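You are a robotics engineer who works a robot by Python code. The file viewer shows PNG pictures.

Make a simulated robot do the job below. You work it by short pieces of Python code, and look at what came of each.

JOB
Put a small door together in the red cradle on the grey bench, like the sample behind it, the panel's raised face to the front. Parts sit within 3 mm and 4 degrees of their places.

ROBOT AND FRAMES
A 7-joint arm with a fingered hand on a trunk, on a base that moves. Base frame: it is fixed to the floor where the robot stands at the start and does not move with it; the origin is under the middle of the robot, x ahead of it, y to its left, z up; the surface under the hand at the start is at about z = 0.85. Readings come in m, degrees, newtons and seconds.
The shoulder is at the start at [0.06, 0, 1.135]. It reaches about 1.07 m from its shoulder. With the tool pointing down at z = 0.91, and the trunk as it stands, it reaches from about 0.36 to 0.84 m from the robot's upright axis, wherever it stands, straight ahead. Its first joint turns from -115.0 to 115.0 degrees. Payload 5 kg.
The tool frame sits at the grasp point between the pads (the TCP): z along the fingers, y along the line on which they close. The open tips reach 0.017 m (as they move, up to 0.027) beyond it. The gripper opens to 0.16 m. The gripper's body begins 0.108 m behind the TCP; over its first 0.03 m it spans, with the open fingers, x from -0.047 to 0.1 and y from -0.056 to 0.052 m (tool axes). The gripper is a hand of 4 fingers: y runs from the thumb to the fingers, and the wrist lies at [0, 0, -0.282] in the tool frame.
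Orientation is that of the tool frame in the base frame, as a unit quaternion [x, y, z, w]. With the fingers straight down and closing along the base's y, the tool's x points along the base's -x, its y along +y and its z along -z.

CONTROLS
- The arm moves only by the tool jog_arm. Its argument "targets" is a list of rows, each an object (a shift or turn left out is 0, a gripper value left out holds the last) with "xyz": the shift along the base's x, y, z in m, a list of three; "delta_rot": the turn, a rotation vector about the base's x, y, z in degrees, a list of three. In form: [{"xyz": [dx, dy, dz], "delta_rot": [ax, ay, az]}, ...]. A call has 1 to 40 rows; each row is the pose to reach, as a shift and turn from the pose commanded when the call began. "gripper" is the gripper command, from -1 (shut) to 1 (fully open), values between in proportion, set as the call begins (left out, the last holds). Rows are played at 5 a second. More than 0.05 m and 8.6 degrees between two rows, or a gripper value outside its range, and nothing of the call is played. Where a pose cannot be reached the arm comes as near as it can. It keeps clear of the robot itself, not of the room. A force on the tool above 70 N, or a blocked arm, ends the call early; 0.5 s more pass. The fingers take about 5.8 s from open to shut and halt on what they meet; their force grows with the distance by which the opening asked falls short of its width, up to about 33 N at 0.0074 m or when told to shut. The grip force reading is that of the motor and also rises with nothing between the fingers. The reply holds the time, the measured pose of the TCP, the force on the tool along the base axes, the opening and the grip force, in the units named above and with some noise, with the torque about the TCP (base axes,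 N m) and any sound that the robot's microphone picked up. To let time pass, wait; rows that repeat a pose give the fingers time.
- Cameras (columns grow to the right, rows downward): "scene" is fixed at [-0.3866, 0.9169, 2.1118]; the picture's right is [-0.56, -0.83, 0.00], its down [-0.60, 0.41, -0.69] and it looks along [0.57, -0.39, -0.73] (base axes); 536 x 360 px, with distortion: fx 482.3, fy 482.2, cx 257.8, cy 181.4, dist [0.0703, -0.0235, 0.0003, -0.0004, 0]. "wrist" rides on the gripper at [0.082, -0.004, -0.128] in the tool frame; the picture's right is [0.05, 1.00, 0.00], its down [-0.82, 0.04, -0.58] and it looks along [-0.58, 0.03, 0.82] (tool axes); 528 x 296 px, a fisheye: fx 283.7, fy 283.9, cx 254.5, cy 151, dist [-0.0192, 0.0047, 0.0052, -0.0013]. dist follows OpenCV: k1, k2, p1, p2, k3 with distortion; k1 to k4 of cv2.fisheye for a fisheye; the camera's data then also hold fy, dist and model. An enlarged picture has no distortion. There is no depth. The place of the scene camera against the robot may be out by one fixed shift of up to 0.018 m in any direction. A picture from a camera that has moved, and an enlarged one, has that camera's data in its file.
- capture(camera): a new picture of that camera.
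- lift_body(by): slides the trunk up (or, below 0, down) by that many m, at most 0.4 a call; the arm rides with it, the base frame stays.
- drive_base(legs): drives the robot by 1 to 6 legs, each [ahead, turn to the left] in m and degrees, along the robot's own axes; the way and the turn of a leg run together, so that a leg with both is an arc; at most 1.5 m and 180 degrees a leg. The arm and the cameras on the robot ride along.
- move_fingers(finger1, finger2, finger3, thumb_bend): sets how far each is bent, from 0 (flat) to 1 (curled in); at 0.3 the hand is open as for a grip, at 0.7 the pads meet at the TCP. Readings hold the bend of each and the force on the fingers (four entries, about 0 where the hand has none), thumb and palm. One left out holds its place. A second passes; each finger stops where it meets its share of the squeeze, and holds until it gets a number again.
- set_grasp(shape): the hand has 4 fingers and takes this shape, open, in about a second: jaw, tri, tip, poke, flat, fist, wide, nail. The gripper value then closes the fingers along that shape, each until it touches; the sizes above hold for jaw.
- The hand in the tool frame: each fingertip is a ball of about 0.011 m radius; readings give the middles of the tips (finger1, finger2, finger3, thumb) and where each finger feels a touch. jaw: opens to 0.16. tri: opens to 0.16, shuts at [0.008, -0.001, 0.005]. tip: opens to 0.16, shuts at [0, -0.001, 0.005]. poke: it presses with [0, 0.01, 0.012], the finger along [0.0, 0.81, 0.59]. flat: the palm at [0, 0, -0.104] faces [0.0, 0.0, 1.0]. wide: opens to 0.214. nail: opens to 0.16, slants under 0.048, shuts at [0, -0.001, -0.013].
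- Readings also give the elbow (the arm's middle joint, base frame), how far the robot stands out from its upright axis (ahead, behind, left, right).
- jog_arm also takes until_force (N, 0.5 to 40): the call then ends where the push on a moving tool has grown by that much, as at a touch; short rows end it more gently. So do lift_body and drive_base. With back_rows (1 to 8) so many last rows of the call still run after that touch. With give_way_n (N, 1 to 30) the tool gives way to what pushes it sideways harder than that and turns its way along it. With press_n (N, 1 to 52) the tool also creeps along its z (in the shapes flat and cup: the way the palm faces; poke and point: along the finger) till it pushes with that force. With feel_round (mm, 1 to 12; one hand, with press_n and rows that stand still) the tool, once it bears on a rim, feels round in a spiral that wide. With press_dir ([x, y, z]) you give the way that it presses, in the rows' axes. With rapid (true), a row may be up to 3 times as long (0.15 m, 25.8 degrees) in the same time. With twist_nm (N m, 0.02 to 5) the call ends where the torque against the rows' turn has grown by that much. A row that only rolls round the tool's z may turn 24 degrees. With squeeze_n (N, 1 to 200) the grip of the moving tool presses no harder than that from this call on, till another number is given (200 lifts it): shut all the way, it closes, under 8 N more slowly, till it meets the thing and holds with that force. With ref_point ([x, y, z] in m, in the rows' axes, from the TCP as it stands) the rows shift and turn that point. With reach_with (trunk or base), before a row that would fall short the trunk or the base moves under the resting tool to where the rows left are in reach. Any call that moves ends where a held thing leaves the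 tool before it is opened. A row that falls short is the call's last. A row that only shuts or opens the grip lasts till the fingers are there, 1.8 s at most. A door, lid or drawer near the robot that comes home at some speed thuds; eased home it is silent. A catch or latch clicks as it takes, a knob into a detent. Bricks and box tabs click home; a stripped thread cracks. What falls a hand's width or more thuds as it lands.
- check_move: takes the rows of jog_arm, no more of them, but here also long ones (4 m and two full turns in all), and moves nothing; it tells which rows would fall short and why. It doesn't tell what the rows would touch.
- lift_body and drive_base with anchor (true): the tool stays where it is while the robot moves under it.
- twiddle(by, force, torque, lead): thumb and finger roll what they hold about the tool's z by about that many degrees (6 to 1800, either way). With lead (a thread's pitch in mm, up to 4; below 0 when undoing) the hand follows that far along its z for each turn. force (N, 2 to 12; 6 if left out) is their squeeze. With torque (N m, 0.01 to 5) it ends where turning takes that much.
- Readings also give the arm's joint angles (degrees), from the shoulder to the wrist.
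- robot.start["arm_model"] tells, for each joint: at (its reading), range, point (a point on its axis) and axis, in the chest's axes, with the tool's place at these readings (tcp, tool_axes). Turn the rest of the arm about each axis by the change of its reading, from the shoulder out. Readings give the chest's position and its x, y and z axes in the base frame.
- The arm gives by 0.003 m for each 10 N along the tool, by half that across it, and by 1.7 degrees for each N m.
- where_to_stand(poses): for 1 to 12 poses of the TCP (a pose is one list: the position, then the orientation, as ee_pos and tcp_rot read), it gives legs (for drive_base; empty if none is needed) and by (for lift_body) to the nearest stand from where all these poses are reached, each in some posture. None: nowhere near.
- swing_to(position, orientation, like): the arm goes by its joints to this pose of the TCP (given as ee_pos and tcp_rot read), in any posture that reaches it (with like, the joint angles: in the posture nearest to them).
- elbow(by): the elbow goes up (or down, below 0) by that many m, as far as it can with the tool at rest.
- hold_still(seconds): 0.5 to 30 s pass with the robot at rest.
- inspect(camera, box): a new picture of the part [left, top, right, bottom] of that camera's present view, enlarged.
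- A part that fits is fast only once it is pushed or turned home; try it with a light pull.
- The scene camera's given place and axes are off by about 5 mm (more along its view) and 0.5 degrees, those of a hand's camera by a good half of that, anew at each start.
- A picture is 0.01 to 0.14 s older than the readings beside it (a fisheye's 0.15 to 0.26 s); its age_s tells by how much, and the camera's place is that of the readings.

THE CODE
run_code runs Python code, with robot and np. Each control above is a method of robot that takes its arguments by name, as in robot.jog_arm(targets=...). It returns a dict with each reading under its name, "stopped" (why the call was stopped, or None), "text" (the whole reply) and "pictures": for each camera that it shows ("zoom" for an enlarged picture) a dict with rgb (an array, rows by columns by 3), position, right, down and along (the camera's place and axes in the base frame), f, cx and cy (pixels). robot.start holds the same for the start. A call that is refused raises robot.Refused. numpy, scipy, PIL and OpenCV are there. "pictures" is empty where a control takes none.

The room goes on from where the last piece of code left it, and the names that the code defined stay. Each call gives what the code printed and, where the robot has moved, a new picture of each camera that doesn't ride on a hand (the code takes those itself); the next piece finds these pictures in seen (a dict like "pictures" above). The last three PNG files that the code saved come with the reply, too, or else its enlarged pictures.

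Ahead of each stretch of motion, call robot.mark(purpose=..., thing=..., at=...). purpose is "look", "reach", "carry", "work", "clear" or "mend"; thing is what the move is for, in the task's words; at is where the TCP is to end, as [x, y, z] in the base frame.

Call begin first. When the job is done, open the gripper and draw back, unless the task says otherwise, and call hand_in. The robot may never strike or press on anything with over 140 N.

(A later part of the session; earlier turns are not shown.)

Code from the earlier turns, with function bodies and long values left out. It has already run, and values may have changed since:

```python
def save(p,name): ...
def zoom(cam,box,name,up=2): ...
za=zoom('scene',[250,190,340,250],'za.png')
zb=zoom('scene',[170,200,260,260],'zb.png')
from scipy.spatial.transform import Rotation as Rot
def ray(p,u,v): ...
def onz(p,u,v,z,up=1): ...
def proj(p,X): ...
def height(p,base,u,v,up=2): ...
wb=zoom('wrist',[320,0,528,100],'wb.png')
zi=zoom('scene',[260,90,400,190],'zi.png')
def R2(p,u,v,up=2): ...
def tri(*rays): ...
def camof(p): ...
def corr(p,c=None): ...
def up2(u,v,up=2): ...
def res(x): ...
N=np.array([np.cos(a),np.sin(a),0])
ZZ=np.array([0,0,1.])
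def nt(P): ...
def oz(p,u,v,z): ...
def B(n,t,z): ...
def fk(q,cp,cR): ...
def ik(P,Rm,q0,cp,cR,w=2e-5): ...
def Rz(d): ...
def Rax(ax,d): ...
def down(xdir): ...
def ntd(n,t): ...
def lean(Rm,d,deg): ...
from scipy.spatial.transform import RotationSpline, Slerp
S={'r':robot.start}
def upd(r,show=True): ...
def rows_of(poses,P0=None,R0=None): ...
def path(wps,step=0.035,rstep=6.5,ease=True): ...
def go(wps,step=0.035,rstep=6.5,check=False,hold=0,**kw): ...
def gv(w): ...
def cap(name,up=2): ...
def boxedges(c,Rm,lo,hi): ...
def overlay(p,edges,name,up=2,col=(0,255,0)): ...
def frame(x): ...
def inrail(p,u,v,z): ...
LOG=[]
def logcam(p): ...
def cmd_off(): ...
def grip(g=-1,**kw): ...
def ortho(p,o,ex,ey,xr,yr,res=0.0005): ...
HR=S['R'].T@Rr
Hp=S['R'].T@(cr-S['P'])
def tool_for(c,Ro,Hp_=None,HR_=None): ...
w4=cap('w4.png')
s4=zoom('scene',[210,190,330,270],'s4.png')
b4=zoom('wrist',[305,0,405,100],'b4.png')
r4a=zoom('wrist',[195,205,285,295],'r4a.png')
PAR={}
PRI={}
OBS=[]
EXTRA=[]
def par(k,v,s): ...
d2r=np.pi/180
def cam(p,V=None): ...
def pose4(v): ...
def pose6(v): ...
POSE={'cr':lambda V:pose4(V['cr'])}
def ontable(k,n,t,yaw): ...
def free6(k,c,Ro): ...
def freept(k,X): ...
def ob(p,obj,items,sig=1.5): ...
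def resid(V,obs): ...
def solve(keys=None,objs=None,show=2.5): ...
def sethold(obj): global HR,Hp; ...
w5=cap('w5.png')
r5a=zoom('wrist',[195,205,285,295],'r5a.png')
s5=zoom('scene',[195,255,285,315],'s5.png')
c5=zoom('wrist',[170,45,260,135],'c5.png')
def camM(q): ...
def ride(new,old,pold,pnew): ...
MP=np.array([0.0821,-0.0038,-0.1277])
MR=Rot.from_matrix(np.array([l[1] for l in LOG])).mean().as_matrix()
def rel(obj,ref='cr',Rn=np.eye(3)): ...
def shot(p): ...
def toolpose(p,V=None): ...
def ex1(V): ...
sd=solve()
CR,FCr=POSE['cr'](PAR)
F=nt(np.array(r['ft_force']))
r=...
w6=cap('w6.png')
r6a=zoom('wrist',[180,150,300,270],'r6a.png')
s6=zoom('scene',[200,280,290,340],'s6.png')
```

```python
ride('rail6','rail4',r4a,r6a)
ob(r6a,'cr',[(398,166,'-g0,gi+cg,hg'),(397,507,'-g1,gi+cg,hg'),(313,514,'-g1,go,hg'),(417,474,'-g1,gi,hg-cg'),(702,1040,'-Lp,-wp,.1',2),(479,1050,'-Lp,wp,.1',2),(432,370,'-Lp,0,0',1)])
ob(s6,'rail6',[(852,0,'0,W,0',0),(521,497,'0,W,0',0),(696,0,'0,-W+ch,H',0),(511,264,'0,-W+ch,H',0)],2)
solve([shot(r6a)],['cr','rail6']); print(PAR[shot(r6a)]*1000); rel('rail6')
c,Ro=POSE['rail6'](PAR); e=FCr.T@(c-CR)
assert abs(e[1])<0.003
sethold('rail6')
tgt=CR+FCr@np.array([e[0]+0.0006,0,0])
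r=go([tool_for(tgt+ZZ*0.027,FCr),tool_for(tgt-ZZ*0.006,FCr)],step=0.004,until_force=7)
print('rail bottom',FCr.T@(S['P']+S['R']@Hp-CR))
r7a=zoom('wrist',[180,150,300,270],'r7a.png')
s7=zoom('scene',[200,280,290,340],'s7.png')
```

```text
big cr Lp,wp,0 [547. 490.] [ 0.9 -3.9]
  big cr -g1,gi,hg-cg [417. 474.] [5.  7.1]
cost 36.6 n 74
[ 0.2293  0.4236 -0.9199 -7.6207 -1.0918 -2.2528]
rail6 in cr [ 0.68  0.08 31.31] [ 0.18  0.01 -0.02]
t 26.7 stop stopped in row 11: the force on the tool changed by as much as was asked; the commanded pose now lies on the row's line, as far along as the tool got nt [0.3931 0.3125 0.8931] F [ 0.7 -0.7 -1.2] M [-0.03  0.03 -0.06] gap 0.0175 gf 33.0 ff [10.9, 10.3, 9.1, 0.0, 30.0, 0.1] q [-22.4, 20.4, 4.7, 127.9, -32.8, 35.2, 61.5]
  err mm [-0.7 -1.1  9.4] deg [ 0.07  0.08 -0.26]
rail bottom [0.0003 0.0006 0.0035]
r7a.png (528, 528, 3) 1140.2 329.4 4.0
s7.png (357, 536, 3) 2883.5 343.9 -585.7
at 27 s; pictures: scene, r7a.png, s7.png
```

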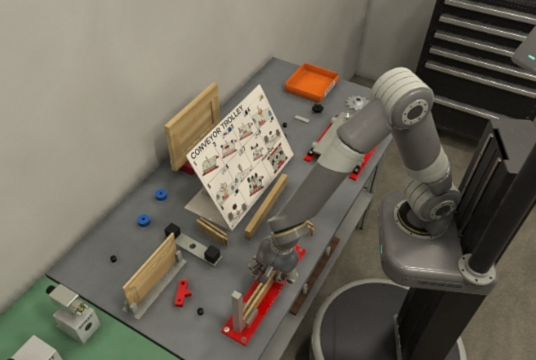

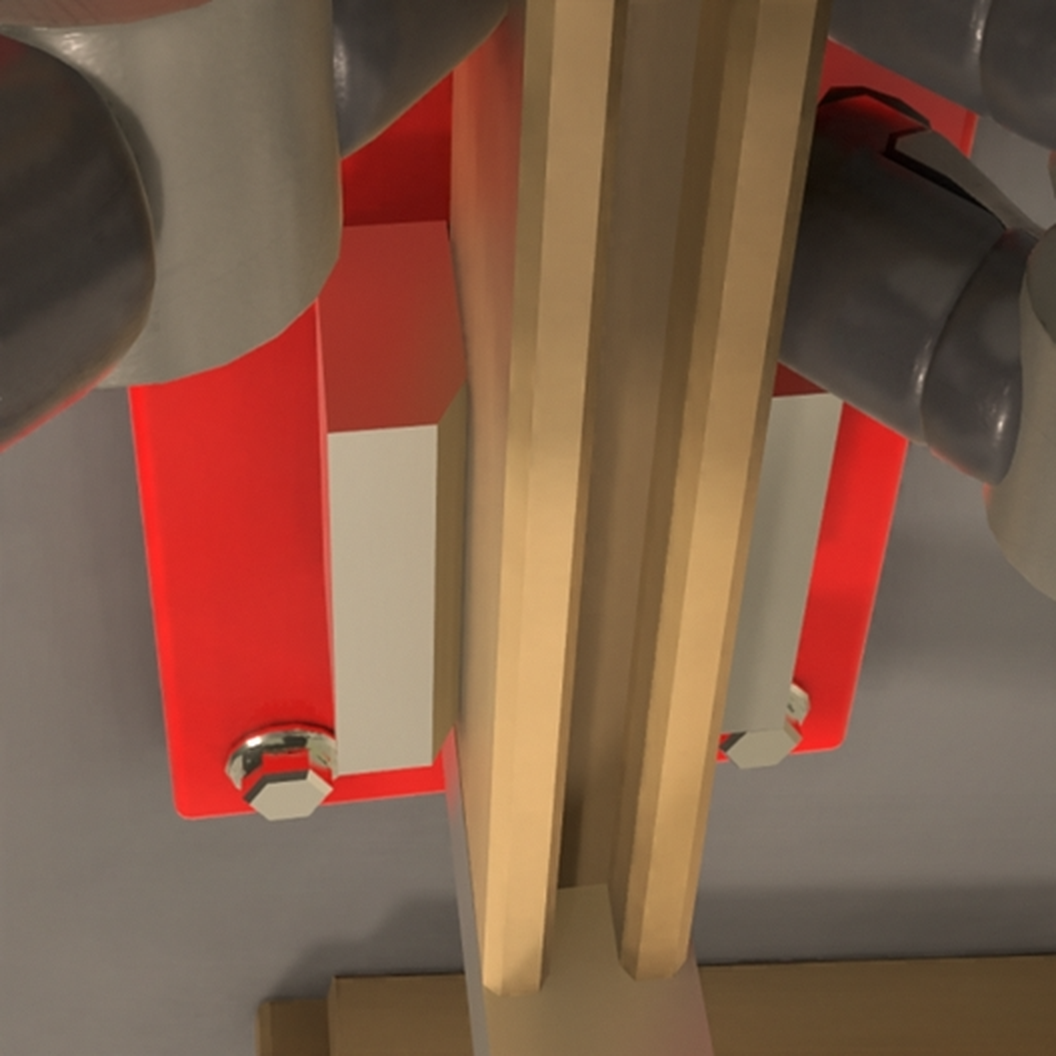

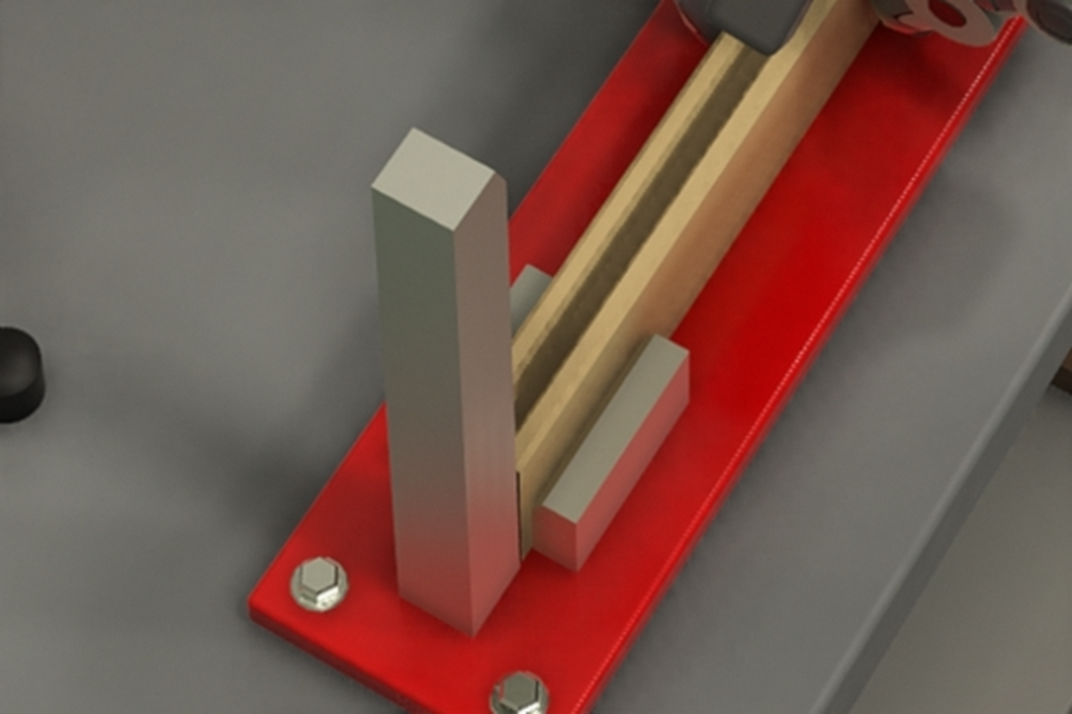

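```python
OBS[:]=[o for o in OBS if o[4]!='-g1,gi,hg-cg' and o[4]!='Lp,wp,0']
ob(r7a,'cr',[(437,424,'-g0,gi+cg,hg'),(327,433,'-g0,go,hg'),(432,766,'-g1,gi+cg,hg'),(338,774,'-g1,go,hg'),(445,221,'-g0,gi,0'),(841,394,'-g0,-go,hg'),(713,1050,'-Lp,-wp,.1',2),(486,1050,'-Lp,wp,.1',2)])
free6('rail7',CR,FCr)
ob(r7a,'rail7',[(503,996,'-L,W-ch,H'),(541,993,'-L,gw+ch,H'),(637,979,'-L,-gw-ch,H'),(674,975,'-L,-W+ch,H'),(606,884,'-L,-gw,H-gd'),(527,0,'0,W,H-ch',0),(555,0,'0,W-ch,H',0),(613,0,'0,gw+ch,H',0),(760,0,'0,-gw-ch,H',0),(818,0,'0,-W+ch,H',0)])
ob(s7,'rail7',[(524,557,'L,W,0'),(511,348,'0,-W+ch,H',0),(723,35,'0,-W+ch,H',0),(870,30,'0,W,0',0)],2)
solve([shot(r7a),'rail7'],['cr','rail7']); print(PAR[shot(r7a)]*1000); rel('rail7')
```

```text
big cr -g0,gi,0 [445. 221.] [0.9 3.8]
cost 29.4 n 90
[ 0.4635 -0.439   1.0554  0.2849 -3.0256 -0.2534]
rail7 in cr [-0.32  0.44  1.53] [-0.35 -0.32  0.2 ]
at 27 s; pictures: none, as the robot has not moved
```

```python
sethold('rail7')
c7,_=POSE['rail7'](PAR)
r=upd(robot.jog_arm(targets=[{'xyz':[0,0,-0.0018],'delta_rot':list(map(float,FCr[:,1]*0.25))}]))
robot.mark(purpose='clear',thing='bottom rail of the door',at=list(map(float,S['P'])))
r=grip(gv(0.040)); print(r['bend'])
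w8=cap('w8.png'); logcam(w8)
P_,R_=toolpose(w4)
for nm,a_,b_ in [('f1 mid',(352,101),(826,252)),('f1 dist',(385,198),(684,161)),('th dist',(654,242),(371,272)),('th mid',(757,240),(212,351))]:
    X,e=tri(R2(cam(s4),*a_),R2(cam(w4),*b_)); print(nm,R_.T@(X-P_),e)
s8=zoom('scene',[200,220,350,340],'s8.png')
```

```text
t 27.0 stop None nt [0.3932 0.3125 0.8928] F [-0.2 -0.   3.7] M [-0.05  0.08 -0.02] gap 0.0175 gf 32.8 ff [11.0, 10.6, 9.5, 0.0, 31.0, 0.0] q [-22.4, 20.5, 4.7, 127.9, -32.8, 35.1, 61.6]
t 29.1 stop None nt [0.3931 0.3126 0.8928] F [-0.6 -0.5 -0.2] M [0.   0.   0.01] gap 0.0411 gf 0.0 ff [0.0, 0.1, 0.1, 0.1, 0.0, 0.0] q [-22.4, 20.5, 4.7, 128.0, -32.8, 35.0, 61.5]
[[0.0297, 0.0299, 0.006], [0.0006, 0.0298, 0.0056], [-0.03, 0.0295, 0.0068], [-0.0005, -0.0321, 0.0028]]
[0.6, 0.6, 0.6, 0.6]
cam in tool [ 0.0831 -0.0045 -0.1266] [-28.0735 -26.8402  84.0772]
f1 mid [ 0.043   0.0544 -0.0514] [np.float64(0.4), np.float64(0.4)]
f1 dist [ 0.0414  0.0388 -0.0114] [np.float64(0.0), np.float64(0.0)]
th dist [ 0.0147 -0.0302 -0.0213] [np.float64(0.2), np.float64(0.2)]
th mid [ 0.0162 -0.0561 -0.053 ] [np.float64(0.4), np.float64(0.4)]
s8.png (357, 536, 3) 1448.3 216.5 -115.6
at 29 s; pictures: scene, w8.png, s8.png
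```

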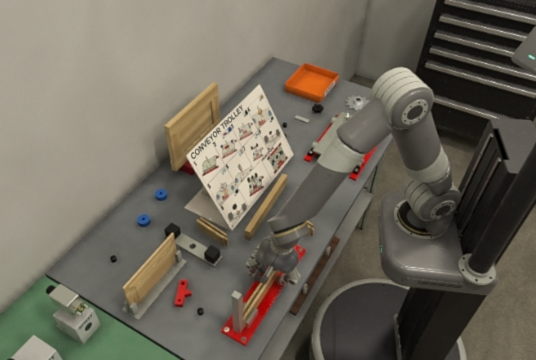

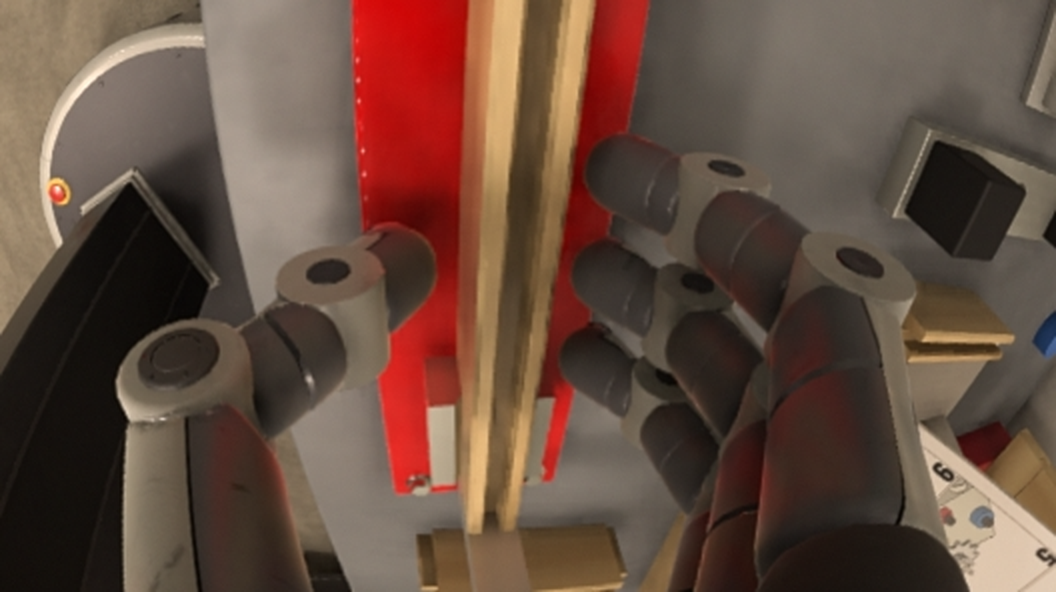

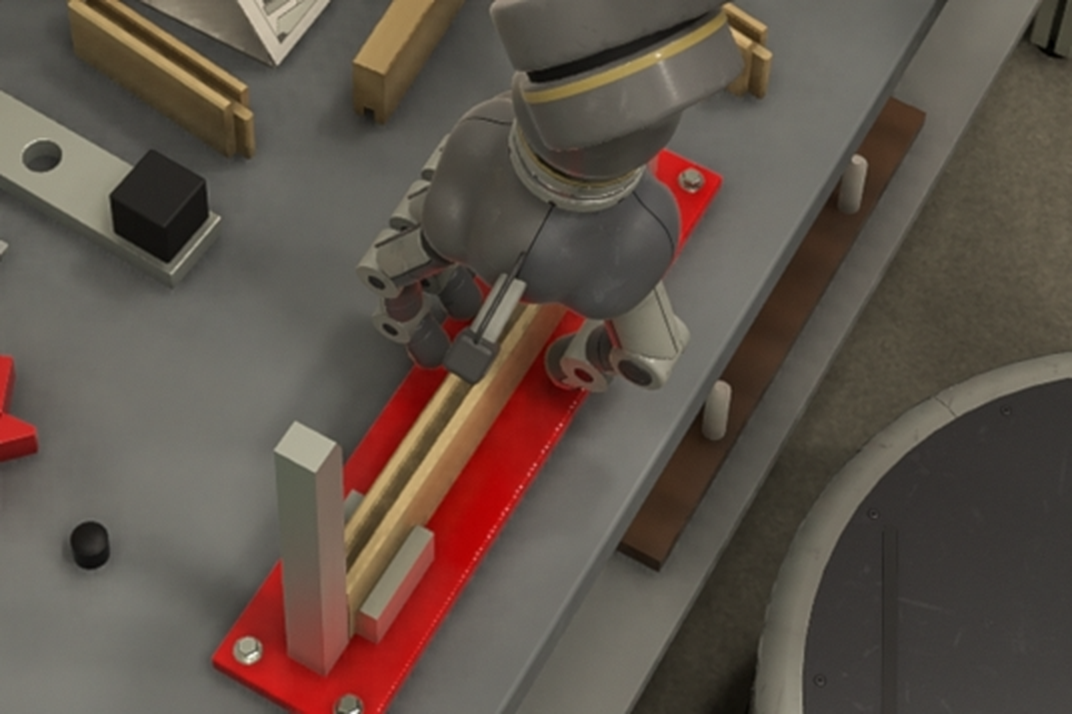

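```python
def intool(p,u,v,x):
    P_,R_=toolpose(p);o,d=R2(cam(p),u,v);o=R_.T@(o-P_);d=R_.T@d;return o+d*(x-o[0])/d[0]
shot(w8)
print([intool(w8,*q) for q in [(859,262,.043),(726,168,.0414),(328,271,.0147),(178,358,.0162)]])
for nm,a_,b_ in [('cube far right top',(486,534),(418,285)),('cube near right top',(594,596),(243,272)),('cube far left top',(402,627),(486,52)),('cube near left top',(511,689),(300,36)),('plate near right',(623,668),(136,244)),('card BL',(735,366),(149,753)),('cube2 near right top',(118,323),(978,334))]:
    X,e=tri(R2(cam(zb),*a_),R2(cam(b4),*b_)); print(nm,nt(X),e)
ontable('sA',.422,.086,-100)
ob(za,'sA',[(386,338,'Ls,W,ch'),(708,549,'-Ls,W-ch,0'),(718,452,'-Ls,W,H-ch'),(432,203,'Ls,-W+ch,H'),(758,408,'-Ls,-W+ch,H')],3)
ob(r6a,'sA',[(315,771,'-Ls,W,0'),(1008,768,'Ls,W,0')],4)
ob(wb,'sA',[(363,28,'-Ls,W-ch,H'),(316,350,'Ls,W-ch,H'),(245,364,'Ls,-W,0')],3)
solve(['sA'],['sA'])
for k in ['sA','sB','top','zt','H','Ls']: print(k,PAR[k])
for k in ['cardBL','cardTL','cardBR','cardTR']: print(k,nt(PAR[k]))
a8=zoom('wrist',[195,245,325,296],'a8.png')
b8=zoom('wrist',[430,50,528,220],'b8.png')
```

```text
[array([ 0.043 ,  0.0599, -0.0547]), array([ 0.0414,  0.0486, -0.0128]), array([ 0.0147, -0.0403, -0.0219]), array([ 0.0162, -0.0623, -0.0564])]
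cube far right top [0.6011 0.3203 0.8996] [np.float64(1.1), np.float64(1.1)]
cube near right top [0.5677 0.3213 0.8977] [np.float64(1.1), np.float64(1.1)]
cube far left top [0.6024 0.3554 0.8999] [np.float64(0.5), np.float64(0.5)]
cube near left top [0.5688 0.3562 0.8985] [np.float64(0.4), np.float64(0.4)]
plate near right [0.5618 0.3189 0.8663] [np.float64(0.4), np.float64(0.4)]
card BL [0.5932 0.2165 0.8573] [np.float64(0.1), np.float64(0.1)]
cube2 near right top [0.7221 0.3138 0.8996] [np.float64(0.5), np.float64(0.5)]
cost 5.0 n 10
sA [ 0.4228  0.0865 -1.7471]
sB [ 0.6372  0.2616 -1.7041]
top [0.5415 0.0789 0.0568]
zt [0.8531]
H [0.0445]
Ls [0.0547]
cardBL [0.5931 0.2169 0.8579]
cardTL [0.7437 0.2153 1.1171]
cardBR [ 0.5885 -0.2034  0.858 ]
cardTR [ 0.7391 -0.2053  1.1172]
a8.png (528, 528, 3) 1021.9 240.6 -207.8
b8.png (528, 528, 3) 542.7 -363.7 318.9
at 29 s; pictures: a8.png, b8.png
```

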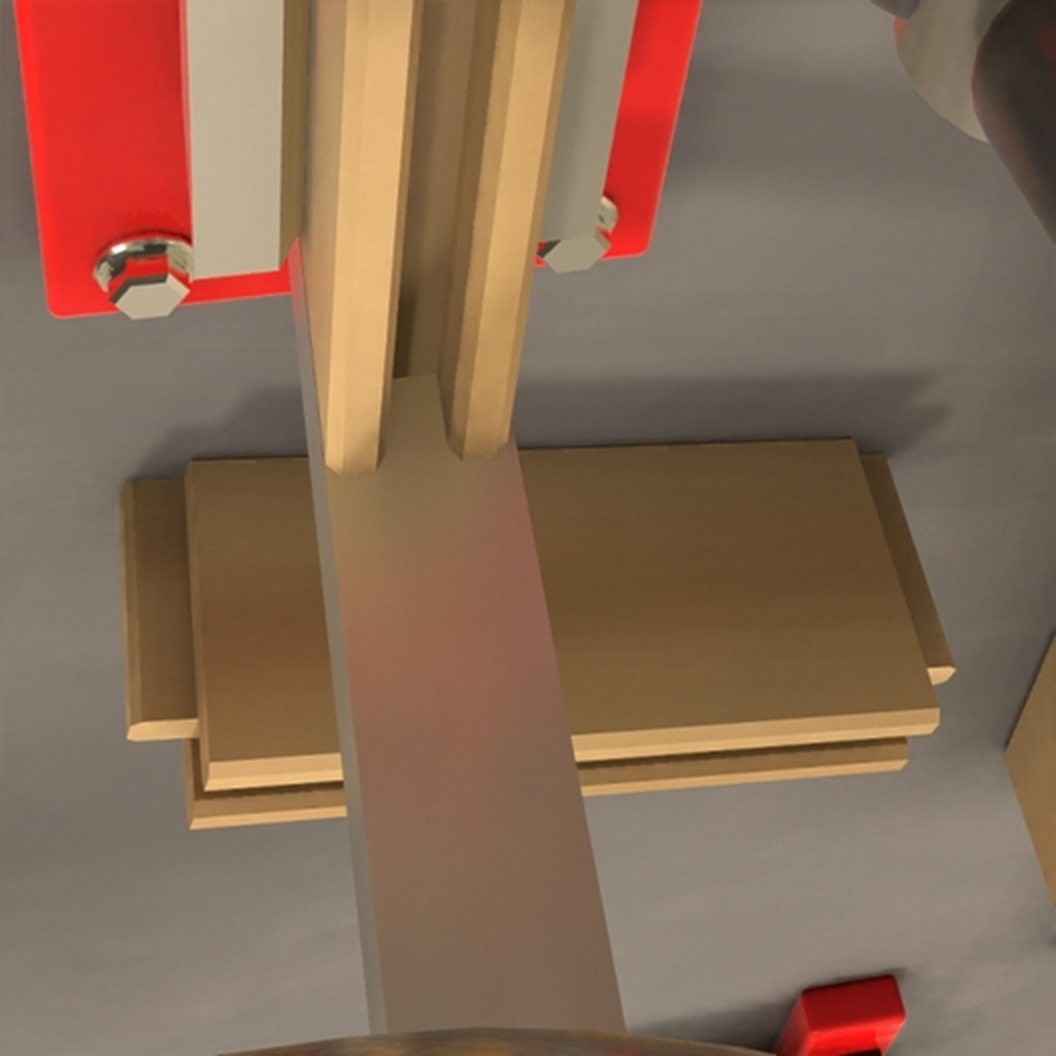

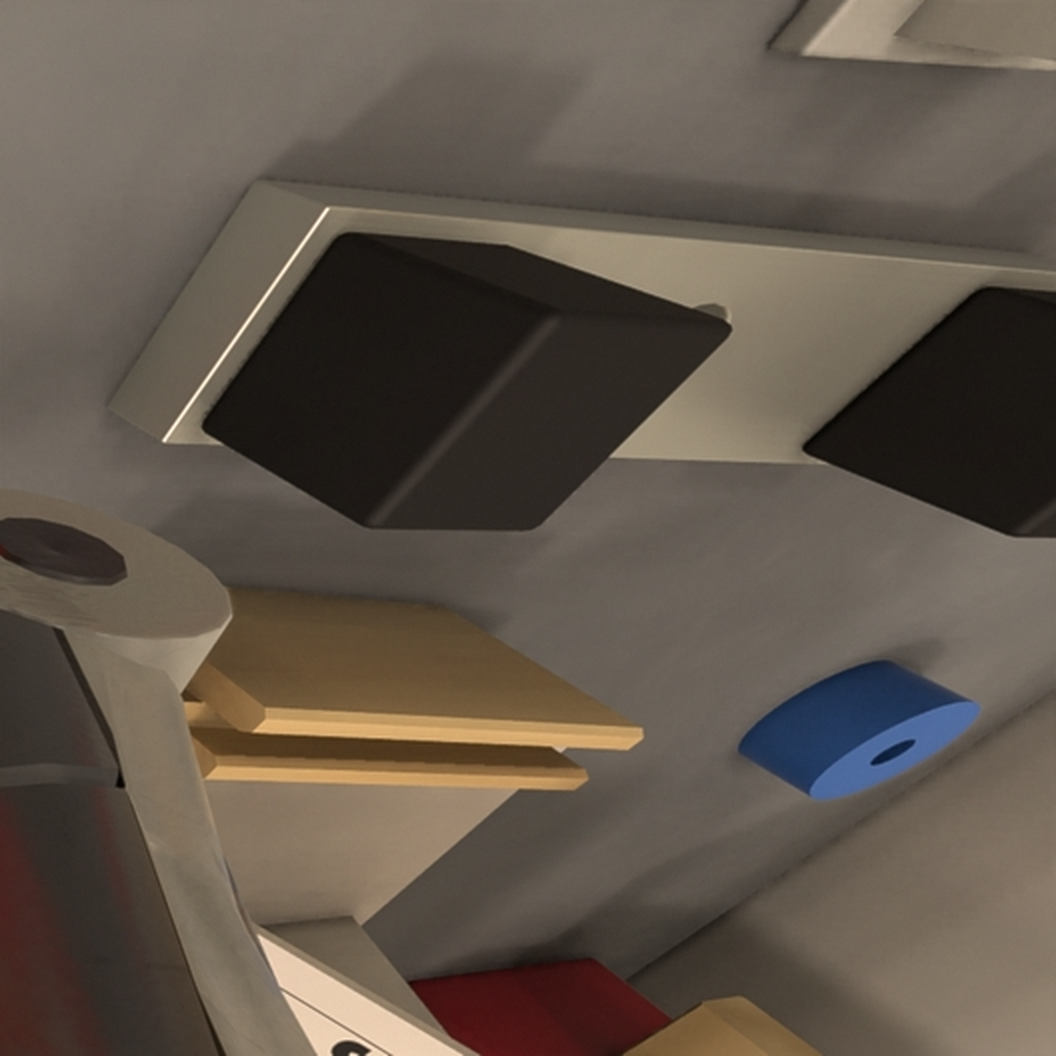

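```python
ob(a8,'sA',[(190,461,'-Ls,W,0'),(852,439,'Ls,W,0'),(209,761,'-Ls,W,H-ch'),(940,707,'Ls,W,H-ch'),(191,829,'-Ls,-W+ch,H'),(902,769,'Ls,-W+ch,H'),(204,789,'-Ls,gw+ch,H')],4)
ob(a8,'cr',[(194,277,'-g1,go,hg'),(280,268,'-g1,gi+cg,hg'),(623,1030,'-Lp,-wp,.1',2),(388,1030,'-Lp,wp,.1',2),(283,0,'-g1,gi+cg,hg',0),(187,0,'-g1,go,hg',0),(638,0,'-g1,-go,hg',0)])
solve(['sA',shot(a8)],['sA','cr']);print(PAR['sA'])
FN=frame(N)
def bx(lo,hi): lo=np.array(lo);hi=np.array(hi); return (B(*(lo+hi)/2),FN,(hi-lo)/2)
def obx(pose,lo,hi): c,Ro=pose;lo=np.array(lo);hi=np.array(hi); return (c+Ro@(lo+hi)/2,Ro,(hi-lo)/2)
cu=(PAR['cardTL']-PAR['cardBL']);cl=np.linalg.norm(cu);cu/=cl;cv=PAR['cardBL']-PAR['cardBR'];cw=np.linalg.norm(cv);cv-=cu*(cv@cu);cv/=np.linalg.norm(cv)
CRp=POSE['cr'](PAR)
OB={'table':bx([.31,-.72,.8],[.98,.7,.853]),'card':((PAR['cardTL']+PAR['cardBR'])/2+N*.002,np.stack([cu,cv,np.cross(cu,cv)],1),np.array([cl/2,cw/2,.002])),
'cardbase':bx([.593,-.205,.853],[.787,.216,.857]),'cube':bx([.567,.3195,.86],[.603,.357,.9]),'cube2':bx([.722,.313,.86],[.758,.35,.9]),'lever':bx([.562,.314,.853],[.763,.36,.866]),
'top':obx(POSE['top'](PAR),[-.14,-.0095,0],[.14,.0095,.045]),'postR':obx(CRp,[-.161,-.01,0],[-.1405,.01,.181]),'postL':obx(CRp,[.1405,-.01,0],[.161,.01,.181]),'rail':obx(CRp,[-.14,-.0095,0],[.14,.0095,.045]),
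'plate':obx(CRp,[-.18,-.04,-.008],[.18,.04,.005]),'panel':bx([.666,.393,.86],[.684,.602,.993]),'standR':bx([.655,.39,.853],[.70,.415,.905]),'standL':bx([.655,.58,.853],[.70,.605,.905])}
def handsph(gap):
    k=(gap-.0175)/(.0411-.0175);L_=lambda a,b:np.array(a)+k*(np.array(b)-np.array(a));out=[]
    ch_f=[(L_((.0175,.0056),(.0297,.006)),.011),(L_((.0388,-.0114),(.0486,-.0128)),.012),(L_((.0544,-.0514),(.0599,-.0547)),.013),(np.array((.038,-.11)),.013)]
    ch_t=[(L_((-.0187,.003),(-.0321,.003)),.0125),(L_((-.0302,-.0213),(-.0403,-.0219)),.0145),(L_((-.0561,-.053),(-.0623,-.0564)),.016),(np.array((-.04,-.11)),.016)]
    for nm,x,chn in [('f1',.03,ch_f),('f2',0,ch_f),('f3',-.03,ch_f),('th',0,ch_t)]:
        for i in range(3):
            for s_ in np.linspace(0,1,6): yz=chn[i][0]*(1-s_)+chn[i+1][0]*s_; out.append((nm+str(i),[x,*yz],chn[i][1]*(1-s_)+chn[i+1][1]*s_))
    for x in (-.022,.022):
        for y in (-.028,.028): out+= [('body',[x,y,-.135],.03),('body',[x*.7,y*.7,-.165],.03)]
    out+=[('cam',[.084,-.004,-.13],.022),('cam',[.06,-.004,-.145],.015)]+[('wrist',[0,0,z],r_) for z,r_ in ((-.2,.042),(-.24,.05),(-.282,.06))]
    return [o[0] for o in out],np.array([o[1] for o in out]),np.array([o[2] for o in out])
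def clear(P,Rm,gap,obs=None,top=4,extra=None):
    nm,X,r_=handsph(gap);X=P+X@Rm.T;o=[]
    if extra: nm=nm+extra[0];X=np.vstack([X,extra[1]]);r_=np.r_[r_,extra[2]]
    for k,(c,Ro,h) in (obs or OB).items():
        q=np.abs((X-c)@Ro)-h;d=np.linalg.norm(np.maximum(q,0),axis=1)+np.minimum(q.max(1),0)-r_;i=d.argmin();o.append((round(float(d[i])*1000,1),k,nm[i]))
    return sorted(o)[:top]
def stile_grasp(k,topdir,camlow,s_,tilt,h,skew=0):
    c,Ro=POSE[k](PAR);d=Ro[:,0]*topdir
    Rm=lean(down(d if camlow else -d),d,tilt)@Rax([1,0,0],skew)
    return c+d*s_+ZZ*h-Rm@np.array([0,-.0006,.005]),Rm
for camlow in (1,0):
  for tilt in (25,33):
    for s_ in (-.02,-.01,0,.01,.02,.03):
        print('B',camlow,tilt,s_,clear(*stile_grasp('sB',-1,camlow,s_,tilt,0.0135+.03*np.sin(np.radians(tilt))),0.028))
for camlow in (1,0): print('A',camlow,clear(*stile_grasp('sA',1,camlow,.018,33,.03),0.036))
```

```text
big cr -g0,gi,0 [445. 221.] [0.9 3.8]
cost 41.2 n 100
[ 0.4229  0.0868 -1.747 ]
B 1 25 -0.02 [(-16.8, 'card', 'th1'), (1.9, 'table', 'f10'), (4.8, 'cube', 'f11'), (5.3, 'lever', 'f10')]
B 1 25 -0.01 [(-12.2, 'card', 'th1'), (-4.5, 'cube', 'f11'), (1.9, 'table', 'f10'), (4.4, 'lever', 'f10')]
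B 1 25 0 [(-8.8, 'cube', 'f11'), (-5.6, 'card', 'th1'), (1.9, 'table', 'f10'), (3.6, 'lever', 'f10')]
B 1 25 0.01 [(-10.1, 'cube', 'f11'), (0.9, 'card', 'th1'), (1.9, 'table', 'f10'), (2.9, 'lever', 'f10')]
B 1 25 0.02 [(-11.5, 'cube', 'f11'), (1.9, 'table', 'f10'), (2.3, 'lever', 'f10'), (6.1, 'card', 'th0')]
B 1 25 0.03 [(-12.8, 'cube', 'f11'), (1.4, 'lever', 'f10'), (1.9, 'table', 'f10'), (11.0, 'card', 'th0')]
B 1 33 -0.02 [(-13.1, 'card', 'th1'), (-0.2, 'cube', 'f11'), (1.9, 'table', 'f10'), (4.5, 'lever', 'f10')]
B 1 33 -0.01 [(-8.4, 'card', 'th1'), (-8.4, 'cube', 'f11'), (1.9, 'table', 'f10'), (3.7, 'lever', 'f10')]
B 1 33 0 [(-11.2, 'cube', 'f11'), (-2.8, 'card', 'th1'), (1.9, 'table', 'f10'), (2.9, 'lever', 'f10')]
B 1 33 0.01 [(-11.2, 'cube', 'f11'), (1.9, 'table', 'f10'), (2.2, 'lever', 'f10'), (2.9, 'card', 'th0')]
B 1 33 0.02 [(-11.7, 'cube', 'f11'), (1.5, 'lever', 'f10'), (1.9, 'table', 'f10'), (7.6, 'card', 'th0')]
B 1 33 0.03 [(-13.1, 'cube', 'f11'), (1.0, 'lever', 'f10'), (1.9, 'table', 'f10'), (12.3, 'card', 'th0')]
B 0 25 -0.02 [(-12.1, 'card', 'f12'), (1.9, 'table', 'f30'), (10.4, 'cardbase', 'f30'), (21.9, 'lever', 'th0')]
B 0 25 -0.01 [(-13.0, 'card', 'f21'), (1.9, 'table', 'f30'), (11.1, 'cardbase', 'f30'), (20.8, 'lever', 'th0')]
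B 0 25 0 [(-11.8, 'card', 'f21'), (1.9, 'table', 'f30'), (11.9, 'cardbase', 'f30'), (15.4, 'cube', 'th1')]
B 0 25 0.01 [(-13.2, 'card', 'f11'), (1.9, 'table', 'f30'), (8.0, 'cube', 'th1'), (12.8, 'cardbase', 'f30')]
B 0 25 0.02 [(-12.7, 'card', 'f11'), (1.9, 'table', 'f30'), (3.3, 'cube', 'th1'), (10.6, 'top', 'f31')]
B 0 25 0.03 [(-9.0, 'card', 'f10'), (1.5, 'cube', 'th1'), (1.9, 'table', 'f30'), (2.0, 'top', 'f31')]
B 0 33 -0.02 [(-12.8, 'card', 'f21'), (1.9, 'table', 'f30'), (9.8, 'cardbase', 'f30'), (23.7, 'lever', 'th0')]
B 0 33 -0.01 [(-11.6, 'card', 'f21'), (1.9, 'table', 'f30'), (10.5, 'cardbase', 'f30'), (19.1, 'cube', 'th1')]
B 0 33 0 [(-12.4, 'card', 'f11'), (1.9, 'table', 'f30'), (11.3, 'cardbase', 'f30'), (12.2, 'cube', 'th1')]
B 0 33 0.01 [(-13.2, 'card', 'f11'), (1.9, 'table', 'f30'), (6.0, 'cube', 'th1'), (12.2, 'cardbase', 'f30')]
B 0 33 0.02 [(-9.7, 'card', 'f10'), (1.9, 'table', 'f30'), (3.1, 'cube', 'th1'), (5.5, 'top', 'f31')]
B 0 33 0.03 [(-4.5, 'card', 'f10'), (-1.8, 'top', 'f31'), (1.9, 'table', 'f30'), (2.0, 'cube', 'th1')]
A 1 [(2.0, 'table', 'f10'), (31.5, 'card', 'cam'), (37.2, 'top', 'f12'), (41.3, 'plate', 'th0')]
A 0 [(2.0, 'table', 'f30'), (15.1, 'top', 'f31'), (39.0, 'plate', 'f20'), (43.3, 'postR', 'f10')]
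at 29 s; pictures: none, as the robot has not moved
```

```python
IDLE=set()
def handsph(gap):
    k=(gap-.0175)/(.0411-.0175);L_=lambda a,b:np.array(a)+k*(np.array(b)-np.array(a));out=[]
    ch_f=[(L_((.0175,.0056),(.0297,.006)),.011),(L_((.0388,-.0114),(.0486,-.0128)),.0115),(L_((.0544,-.0514),(.0599,-.0547)),.013),(np.array((.038,-.11)),.013)]
    ch_i=[(np.array(a),b) for a,b in [((.124,-.018),.011),((.106,-.038),.012),((.078,-.068),.013),((.038,-.11),.013)]]
    ch_t=[(L_((-.0187,.003),(-.0321,.003)),.0125),(L_((-.0302,-.0213),(-.0403,-.0219)),.014),(L_((-.0561,-.053),(-.0623,-.0564)),.016),(np.array((-.04,-.11)),.016)]
    for nm,x,chn in [('f1',.03,ch_f),('f2',0,ch_f),('f3',-.03,ch_f),('th',0,ch_t)]:
        if nm in IDLE: chn=ch_i
        for i in range(3):
            for s_ in np.linspace(0,1,6): yz=chn[i][0]*(1-s_)+chn[i+1][0]*s_; out.append((nm+str(i),[x,*yz],chn[i][1]*(1-s_)+chn[i+1][1]*s_))
    for x in (-.022,.022):
        for y in (-.028,.028): out+= [('body',[x,y,-.135],.03),('body',[x*.7,y*.7,-.165],.03)]
    out+=[('cam',[.084,-.004,-.13],.022),('cam',[.06,-.004,-.145],.015)]+[('wrist',[0,0,z],r_) for z,r_ in ((-.2,.042),(-.24,.05),(-.282,.06))]
    return [o[0] for o in out],np.array([o[1] for o in out]),np.array([o[2] for o in out])
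import itertools
for camlow,idle in [(0,set()),(0,{'f1'}),(0,{'f1','f3'}),(1,{'f1'}),(1,set())]:
    IDLE=idle;out=[]
    for s_,tilt,h,sk in itertools.product((.005,.012,.02,.026,.034),(33,38,45),(.031,.035,.038),(-12,-6,0,6,12)):
        if not idle and (s_>.026 or h+.03*np.sin(np.radians(tilt))>.05): continue
        cl_=clear(*stile_grasp('sB',-1,camlow,s_,tilt,h,sk),0.027,top=5)
        if [c for c in cl_ if c[1]=='table' and c[0]<1]: continue
        cl_=[c for c in cl_ if c[1]!='table'];out.append((cl_[0][0],s_,tilt,h,sk,cl_[:3]))
    out.sort(reverse=True);print(camlow,idle)
    for o in out[:3]+[o for o in out if o[4]==0][:2]: print('  ',o)
IDLE=set()
```

```text
0 set()
   (-2.1, 0.026, 33, 0.031, -6, [(-2.1, 'card', 'f10'), (-0.7, 'cube', 'th1'), (3.6, 'top', 'f31')])
   (-2.3, 0.026, 38, 0.031, -6, [(-2.3, 'cube', 'th1'), (0.1, 'card', 'f10'), (0.2, 'top', 'f31')])
   (-3.8, 0.026, 38, 0.031, 0, [(-3.8, 'card', 'f10'), (-2.8, 'top', 'f31'), (2.5, 'cube', 'th1')])
   (-3.8, 0.026, 38, 0.031, 0, [(-3.8, 'card', 'f10'), (-2.8, 'top', 'f31'), (2.5, 'cube', 'th1')])
   (-6.5, 0.026, 33, 0.031, 0, [(-6.5, 'card', 'f10'), (2.0, 'top', 'f31'), (3.8, 'cube', 'th1')])
0 {'f1'}
   (5.9, 0.026, 33, 0.038, 0, [(5.9, 'top', 'f31'), (8.2, 'card', 'f20'), (9.0, 'cube', 'th1')])
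   (5.8, 0.012, 33, 0.038, -12, [(5.8, 'card', 'f20'), (6.2, 'cube', 'th1'), (20.1, 'top', 'f31')])
   (5.4, 0.02, 33, 0.038, -6, [(5.4, 'cube', 'th1'), (7.4, 'card', 'f20'), (12.1, 'top', 'f31')])
   (5.9, 0.026, 33, 0.038, 0, [(5.9, 'top', 'f31'), (8.2, 'card', 'f20'), (9.0, 'cube', 'th1')])
   (4.3, 0.02, 38, 0.038, 0, [(4.3, 'card', 'f20'), (6.3, 'top', 'f31'), (8.0, 'cube', 'th1')])
0 {'f3', 'f1'}
   (5.8, 0.012, 33, 0.038, -12, [(5.8, 'card', 'f20'), (6.2, 'cube', 'th1'), (10.0, 'top', 'f30')])
   (4.0, 0.012, 33, 0.035, -12, [(4.0, 'cube', 'th1'), (4.9, 'card', 'f20'), (7.6, 'top', 'f30')])
   (3.7, 0.012, 38, 0.038, -12, [(3.7, 'cube', 'th1'), (5.2, 'top', 'f30'), (6.4, 'card', 'f20')])
   (1.7, 0.02, 33, 0.038, 0, [(1.7, 'top', 'f30'), (3.8, 'card', 'f20'), (9.5, 'cube', 'th1')])
   (0.4, 0.02, 33, 0.035, 0, [(0.4, 'top', 'f30'), (2.7, 'card', 'f20'), (7.2, 'cube', 'th1')])
1 {'f1'}
   (7.3, 0.026, 33, 0.038, -12, [(7.3, 'cube', 'f20'), (8.2, 'card', 'th0'), (27.7, 'lever', 'f20')])
   (6.6, 0.034, 33, 0.038, -12, [(6.6, 'cube', 'f20'), (13.0, 'card', 'th0'), (24.4, 'top', 'th1')])
   (6.3, 0.026, 38, 0.038, -12, [(6.3, 'cube', 'f20'), (8.5, 'card', 'th0'), (22.2, 'postR', 'wrist')])
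   (6.3, 0.012, 33, 0.038, 0, [(6.3, 'card', 'th0'), (8.4, 'cube', 'f11'), (24.9, 'lever', 'f20')])
   (5.8, 0.012, 33, 0.035, 0, [(5.8, 'card', 'th0'), (6.2, 'cube', 'f11'), (22.4, 'lever', 'f20')])
1 set()
   (-2.4, 0.012, 33, 0.031, -12, [(-2.4, 'card', 'th0'), (-2.1, 'cube', 'f11'), (10.0, 'lever', 'f10')])
   (-3.0, 0.012, 38, 0.031, -12, [(-3.0, 'cube', 'f11'), (-1.8, 'card', 'th0'), (7.9, 'lever', 'f10')])
   (-3.1, 0.02, 33, 0.031, -12, [(-3.1, 'cube', 'f11'), (2.5, 'card', 'th0'), (9.3, 'lever', 'f10')])
   (-9.9, 0.005, 33, 0.031, 0, [(-9.9, 'cube', 'f11'), (1.6, 'card', 'th0'), (4.1, 'lever', 'f10')])
   (-10.0, 0.012, 33, 0.031, 0, [(-10.0, 'cube', 'f11'), (3.6, 'lever', 'f10'), (4.8, 'card', 'th0')])
at 29 s; pictures: none, as the robot has not moved
```

```python
def slerp(Ra,Rb,f): return Slerp([0,1],Rot.from_matrix(np.array([Ra,Rb])))(f).as_matrix()
def sim(poses,gap,held=None,every=2,obs=None,skip=()):
    q=np.array(S['r']['joint angles']);cp=np.array(S['r']['chest position']);cR=np.array(S['r']['chest axes']).T
    for i,(P,Rm) in enumerate(poses):
        q,e=ik(P,Rm,q,cp,cR);pts=fk(q,cp,cR)[2]
        X=np.linspace(pts[4],pts[5],6);ex=(['forearm']*6,X,np.full(6,.052))
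        if held is not None: ex=(ex[0]+['held']*len(held),np.vstack([X,P+(Hp+held@HR.T)@Rm.T]),np.r_[ex[2],np.zeros(len(held))])
        if i%every==0 or i==len(poses)-1: print(i,nt(P).round(3),q.round(0),round(e,3),clear(P,Rm,gap,{k:v for k,v in OB.items() if k not in skip},3,ex))
OB['sB']=obx(POSE['sB'](PAR),[-.065,-.0095,0],[.065,.0095,.045]);OB['sA']=obx(POSE['sA'](PAR),[-.065,-.0095,0],[.065,.0095,.045])
GA,RA=stile_grasp('sA',1,1,.018,33,.0305)
wp=[(B(.392,.312,.975),slerp(S['R'],RA,.08)),(B(.43,.255,1.085),slerp(S['R'],RA,.35)),(B(.485,.12,1.06),slerp(S['R'],RA,.72)),(GA-RA[:,2]*0.06,RA)]
ps=go(wp,check=True);sim(ps,.041)
```

```text
20 every row is in reach
fingertips at the last pose, as now bent (base frame): [[0.426, 0.248, 0.915], [0.402, 0.241, 0.932], [0.378, 0.234, 0.948], [0.388, 0.301, 0.934]]
0 [0.393 0.313 0.909] [-22.  19.   5. 127. -32.  39.  60.] 0.0 [(8.9, 'rail', 'f20'), (23.2, 'plate', 'th0'), (35.7, 'table', 'th0')]
2 [0.392 0.312 0.976] [-20.  13.   6. 122. -29.  54.  53.] 0.0 [(55.2, 'rail', 'th0'), (68.7, 'postL', 'cam'), (69.0, 'postR', 'f30')]
4 [0.403 0.296 1.037] [-18.  10.   4. 115. -28.  71.  50.] 0.0 [(50.2, 'postR', 'f30'), (114.4, 'rail', 'th0'), (121.0, 'postL', 'cam')]
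6 [0.424 0.265 1.081] [-15.  10.   1. 109. -29.  84.  48.] 0.0 [(45.1, 'postR', 'f30'), (159.7, 'rail', 'th0'), (180.6, 'top', 'f10')]
8 [0.444 0.23  1.084] [-11.  12.  -2. 105. -29.  90.  48.] 0.0 [(49.4, 'postR', 'f30'), (164.1, 'rail', 'th0'), (166.3, 'top', 'f10')]
10 [0.467 0.181 1.078] [ -6.  16.  -6. 103. -28.  95.  48.] 0.0 [(43.8, 'postR', 'th0'), (153.8, 'top', 'f10'), (159.8, 'card', 'f10')]
12 [0.483 0.136 1.067] [ -2.  19. -10. 101. -28.  99.  49.] 0.0 [(58.9, 'postR', 'th0'), (123.7, 'card', 'cam'), (140.2, 'top', 'f10')]
14 [0.483 0.11  1.049] [  1.  22. -13. 100. -25. 101.  53.] 0.0 [(69.0, 'postR', 'th0'), (97.3, 'card', 'cam'), (121.2, 'top', 'f10')]
16 [0.48  0.09  1.001] [  4.  28. -15. 102. -19.  97.  59.] 0.0 [(63.9, 'card', 'cam'), (73.0, 'sA', 'f10'), (76.0, 'top', 'f10')]
18 [0.476 0.079 0.948] [  6.  34. -17. 103. -13.  93.  64.] 0.0 [(24.8, 'sA', 'f10'), (34.2, 'card', 'cam'), (38.3, 'top', 'f10')]
19 [0.475 0.077 0.938] [  7.  35. -17. 103. -11.  92.  65.] 0.0 [(18.7, 'sA', 'f10'), (29.2, 'card', 'cam'), (35.1, 'top', 'f10')]
at 29 s; pictures: scene
```

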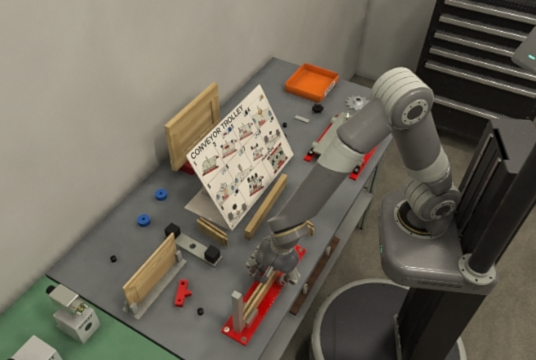

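```python
robot.mark(purpose='reach',thing='first upright of the door',at=list(map(float,GA)))
wp[-2]=(B(.462,.115,1.06),wp[-2][1]); wp[-1]=(GA+ZZ*0.052+POSE['sA'](PAR)[1][:,0]*0.008,RA)
r=go(wp,step=0.03,hold=1)
w9=cap('w9.png'); logcam(w9); overlay(w9,boxedges(*POSE['sA'](PAR),[-.055,-.0095,0],[.055,.0095,.045]),'w9.png')
a9=zoom('wrist',[195,40,315,160],'a9.png')
s9=zoom('scene',[250,190,340,250],'s9.png')
```

```text
t 34.0 stop None nt [0.4514 0.0789 0.9369] F [ 0.7 -0.3  0.1] M [-0.    0.01  0.01] gap 0.0418 gf 0.1 ff [0.0, 0.0, 0.0, 0.0, 0.0, 0.0] q [5.4, 32.7, -17.5, 107.7, -10.4, 89.5, 65.9]
  err mm [ 0.3 -2.3 -2.9] deg [ 0.12  0.38 -0.13]
cam in tool [ 0.0814 -0.0056 -0.1258] [-28.2922 -26.714   84.0513]
a9.png (528, 528, 3) 1159.8 261.4 489.2
s9.png (357, 536, 3) 2873.0 46.7 -51.1
at 34 s; pictures: scene, w9.png, a9.png, s9.png
```

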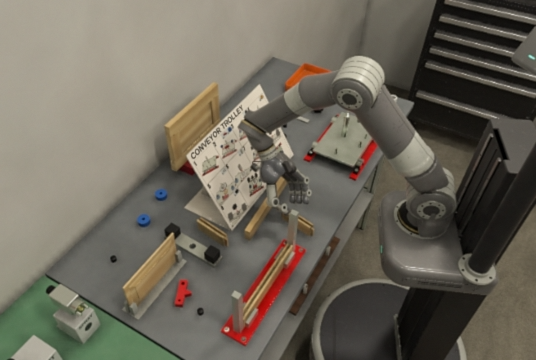

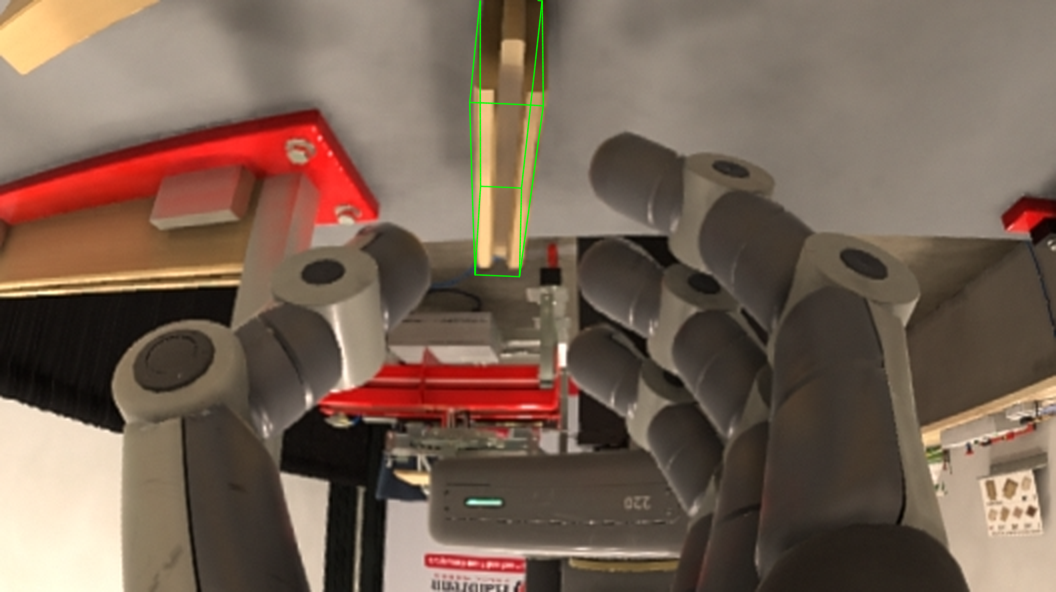

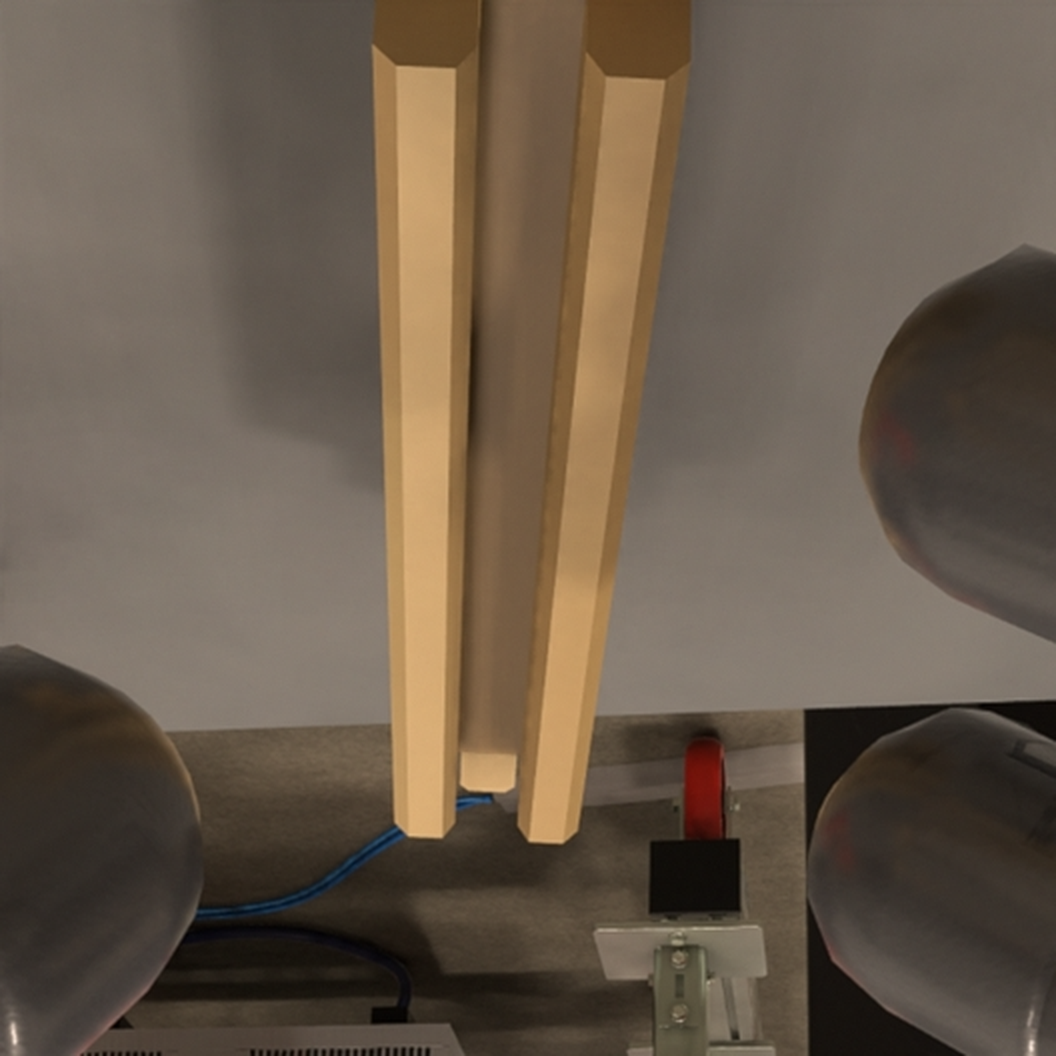

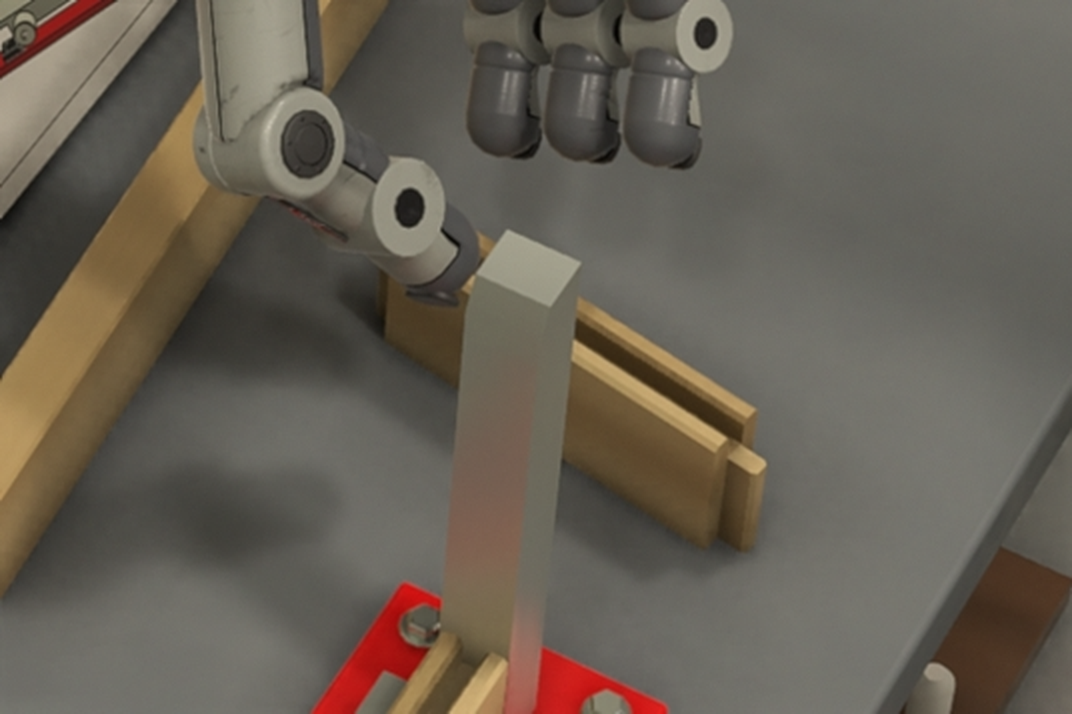

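```python
po=zoom('wrist',[478,226,528,276],'po.png')
a9b=zoom('wrist',[220,0,290,70],'a9b.png')
c9=zoom('wrist',[60,45,200,150],'c9.png')
```

```text
po.png (528, 528, 3) 866.8 -915.6 -219.3
a9b.png (528, 528, 3) 1749.5 260.5 1042.0
c9.png (528, 528, 3) 767.2 677.1 449.6
at 34 s; pictures: po.png, a9b.png, c9.png
```

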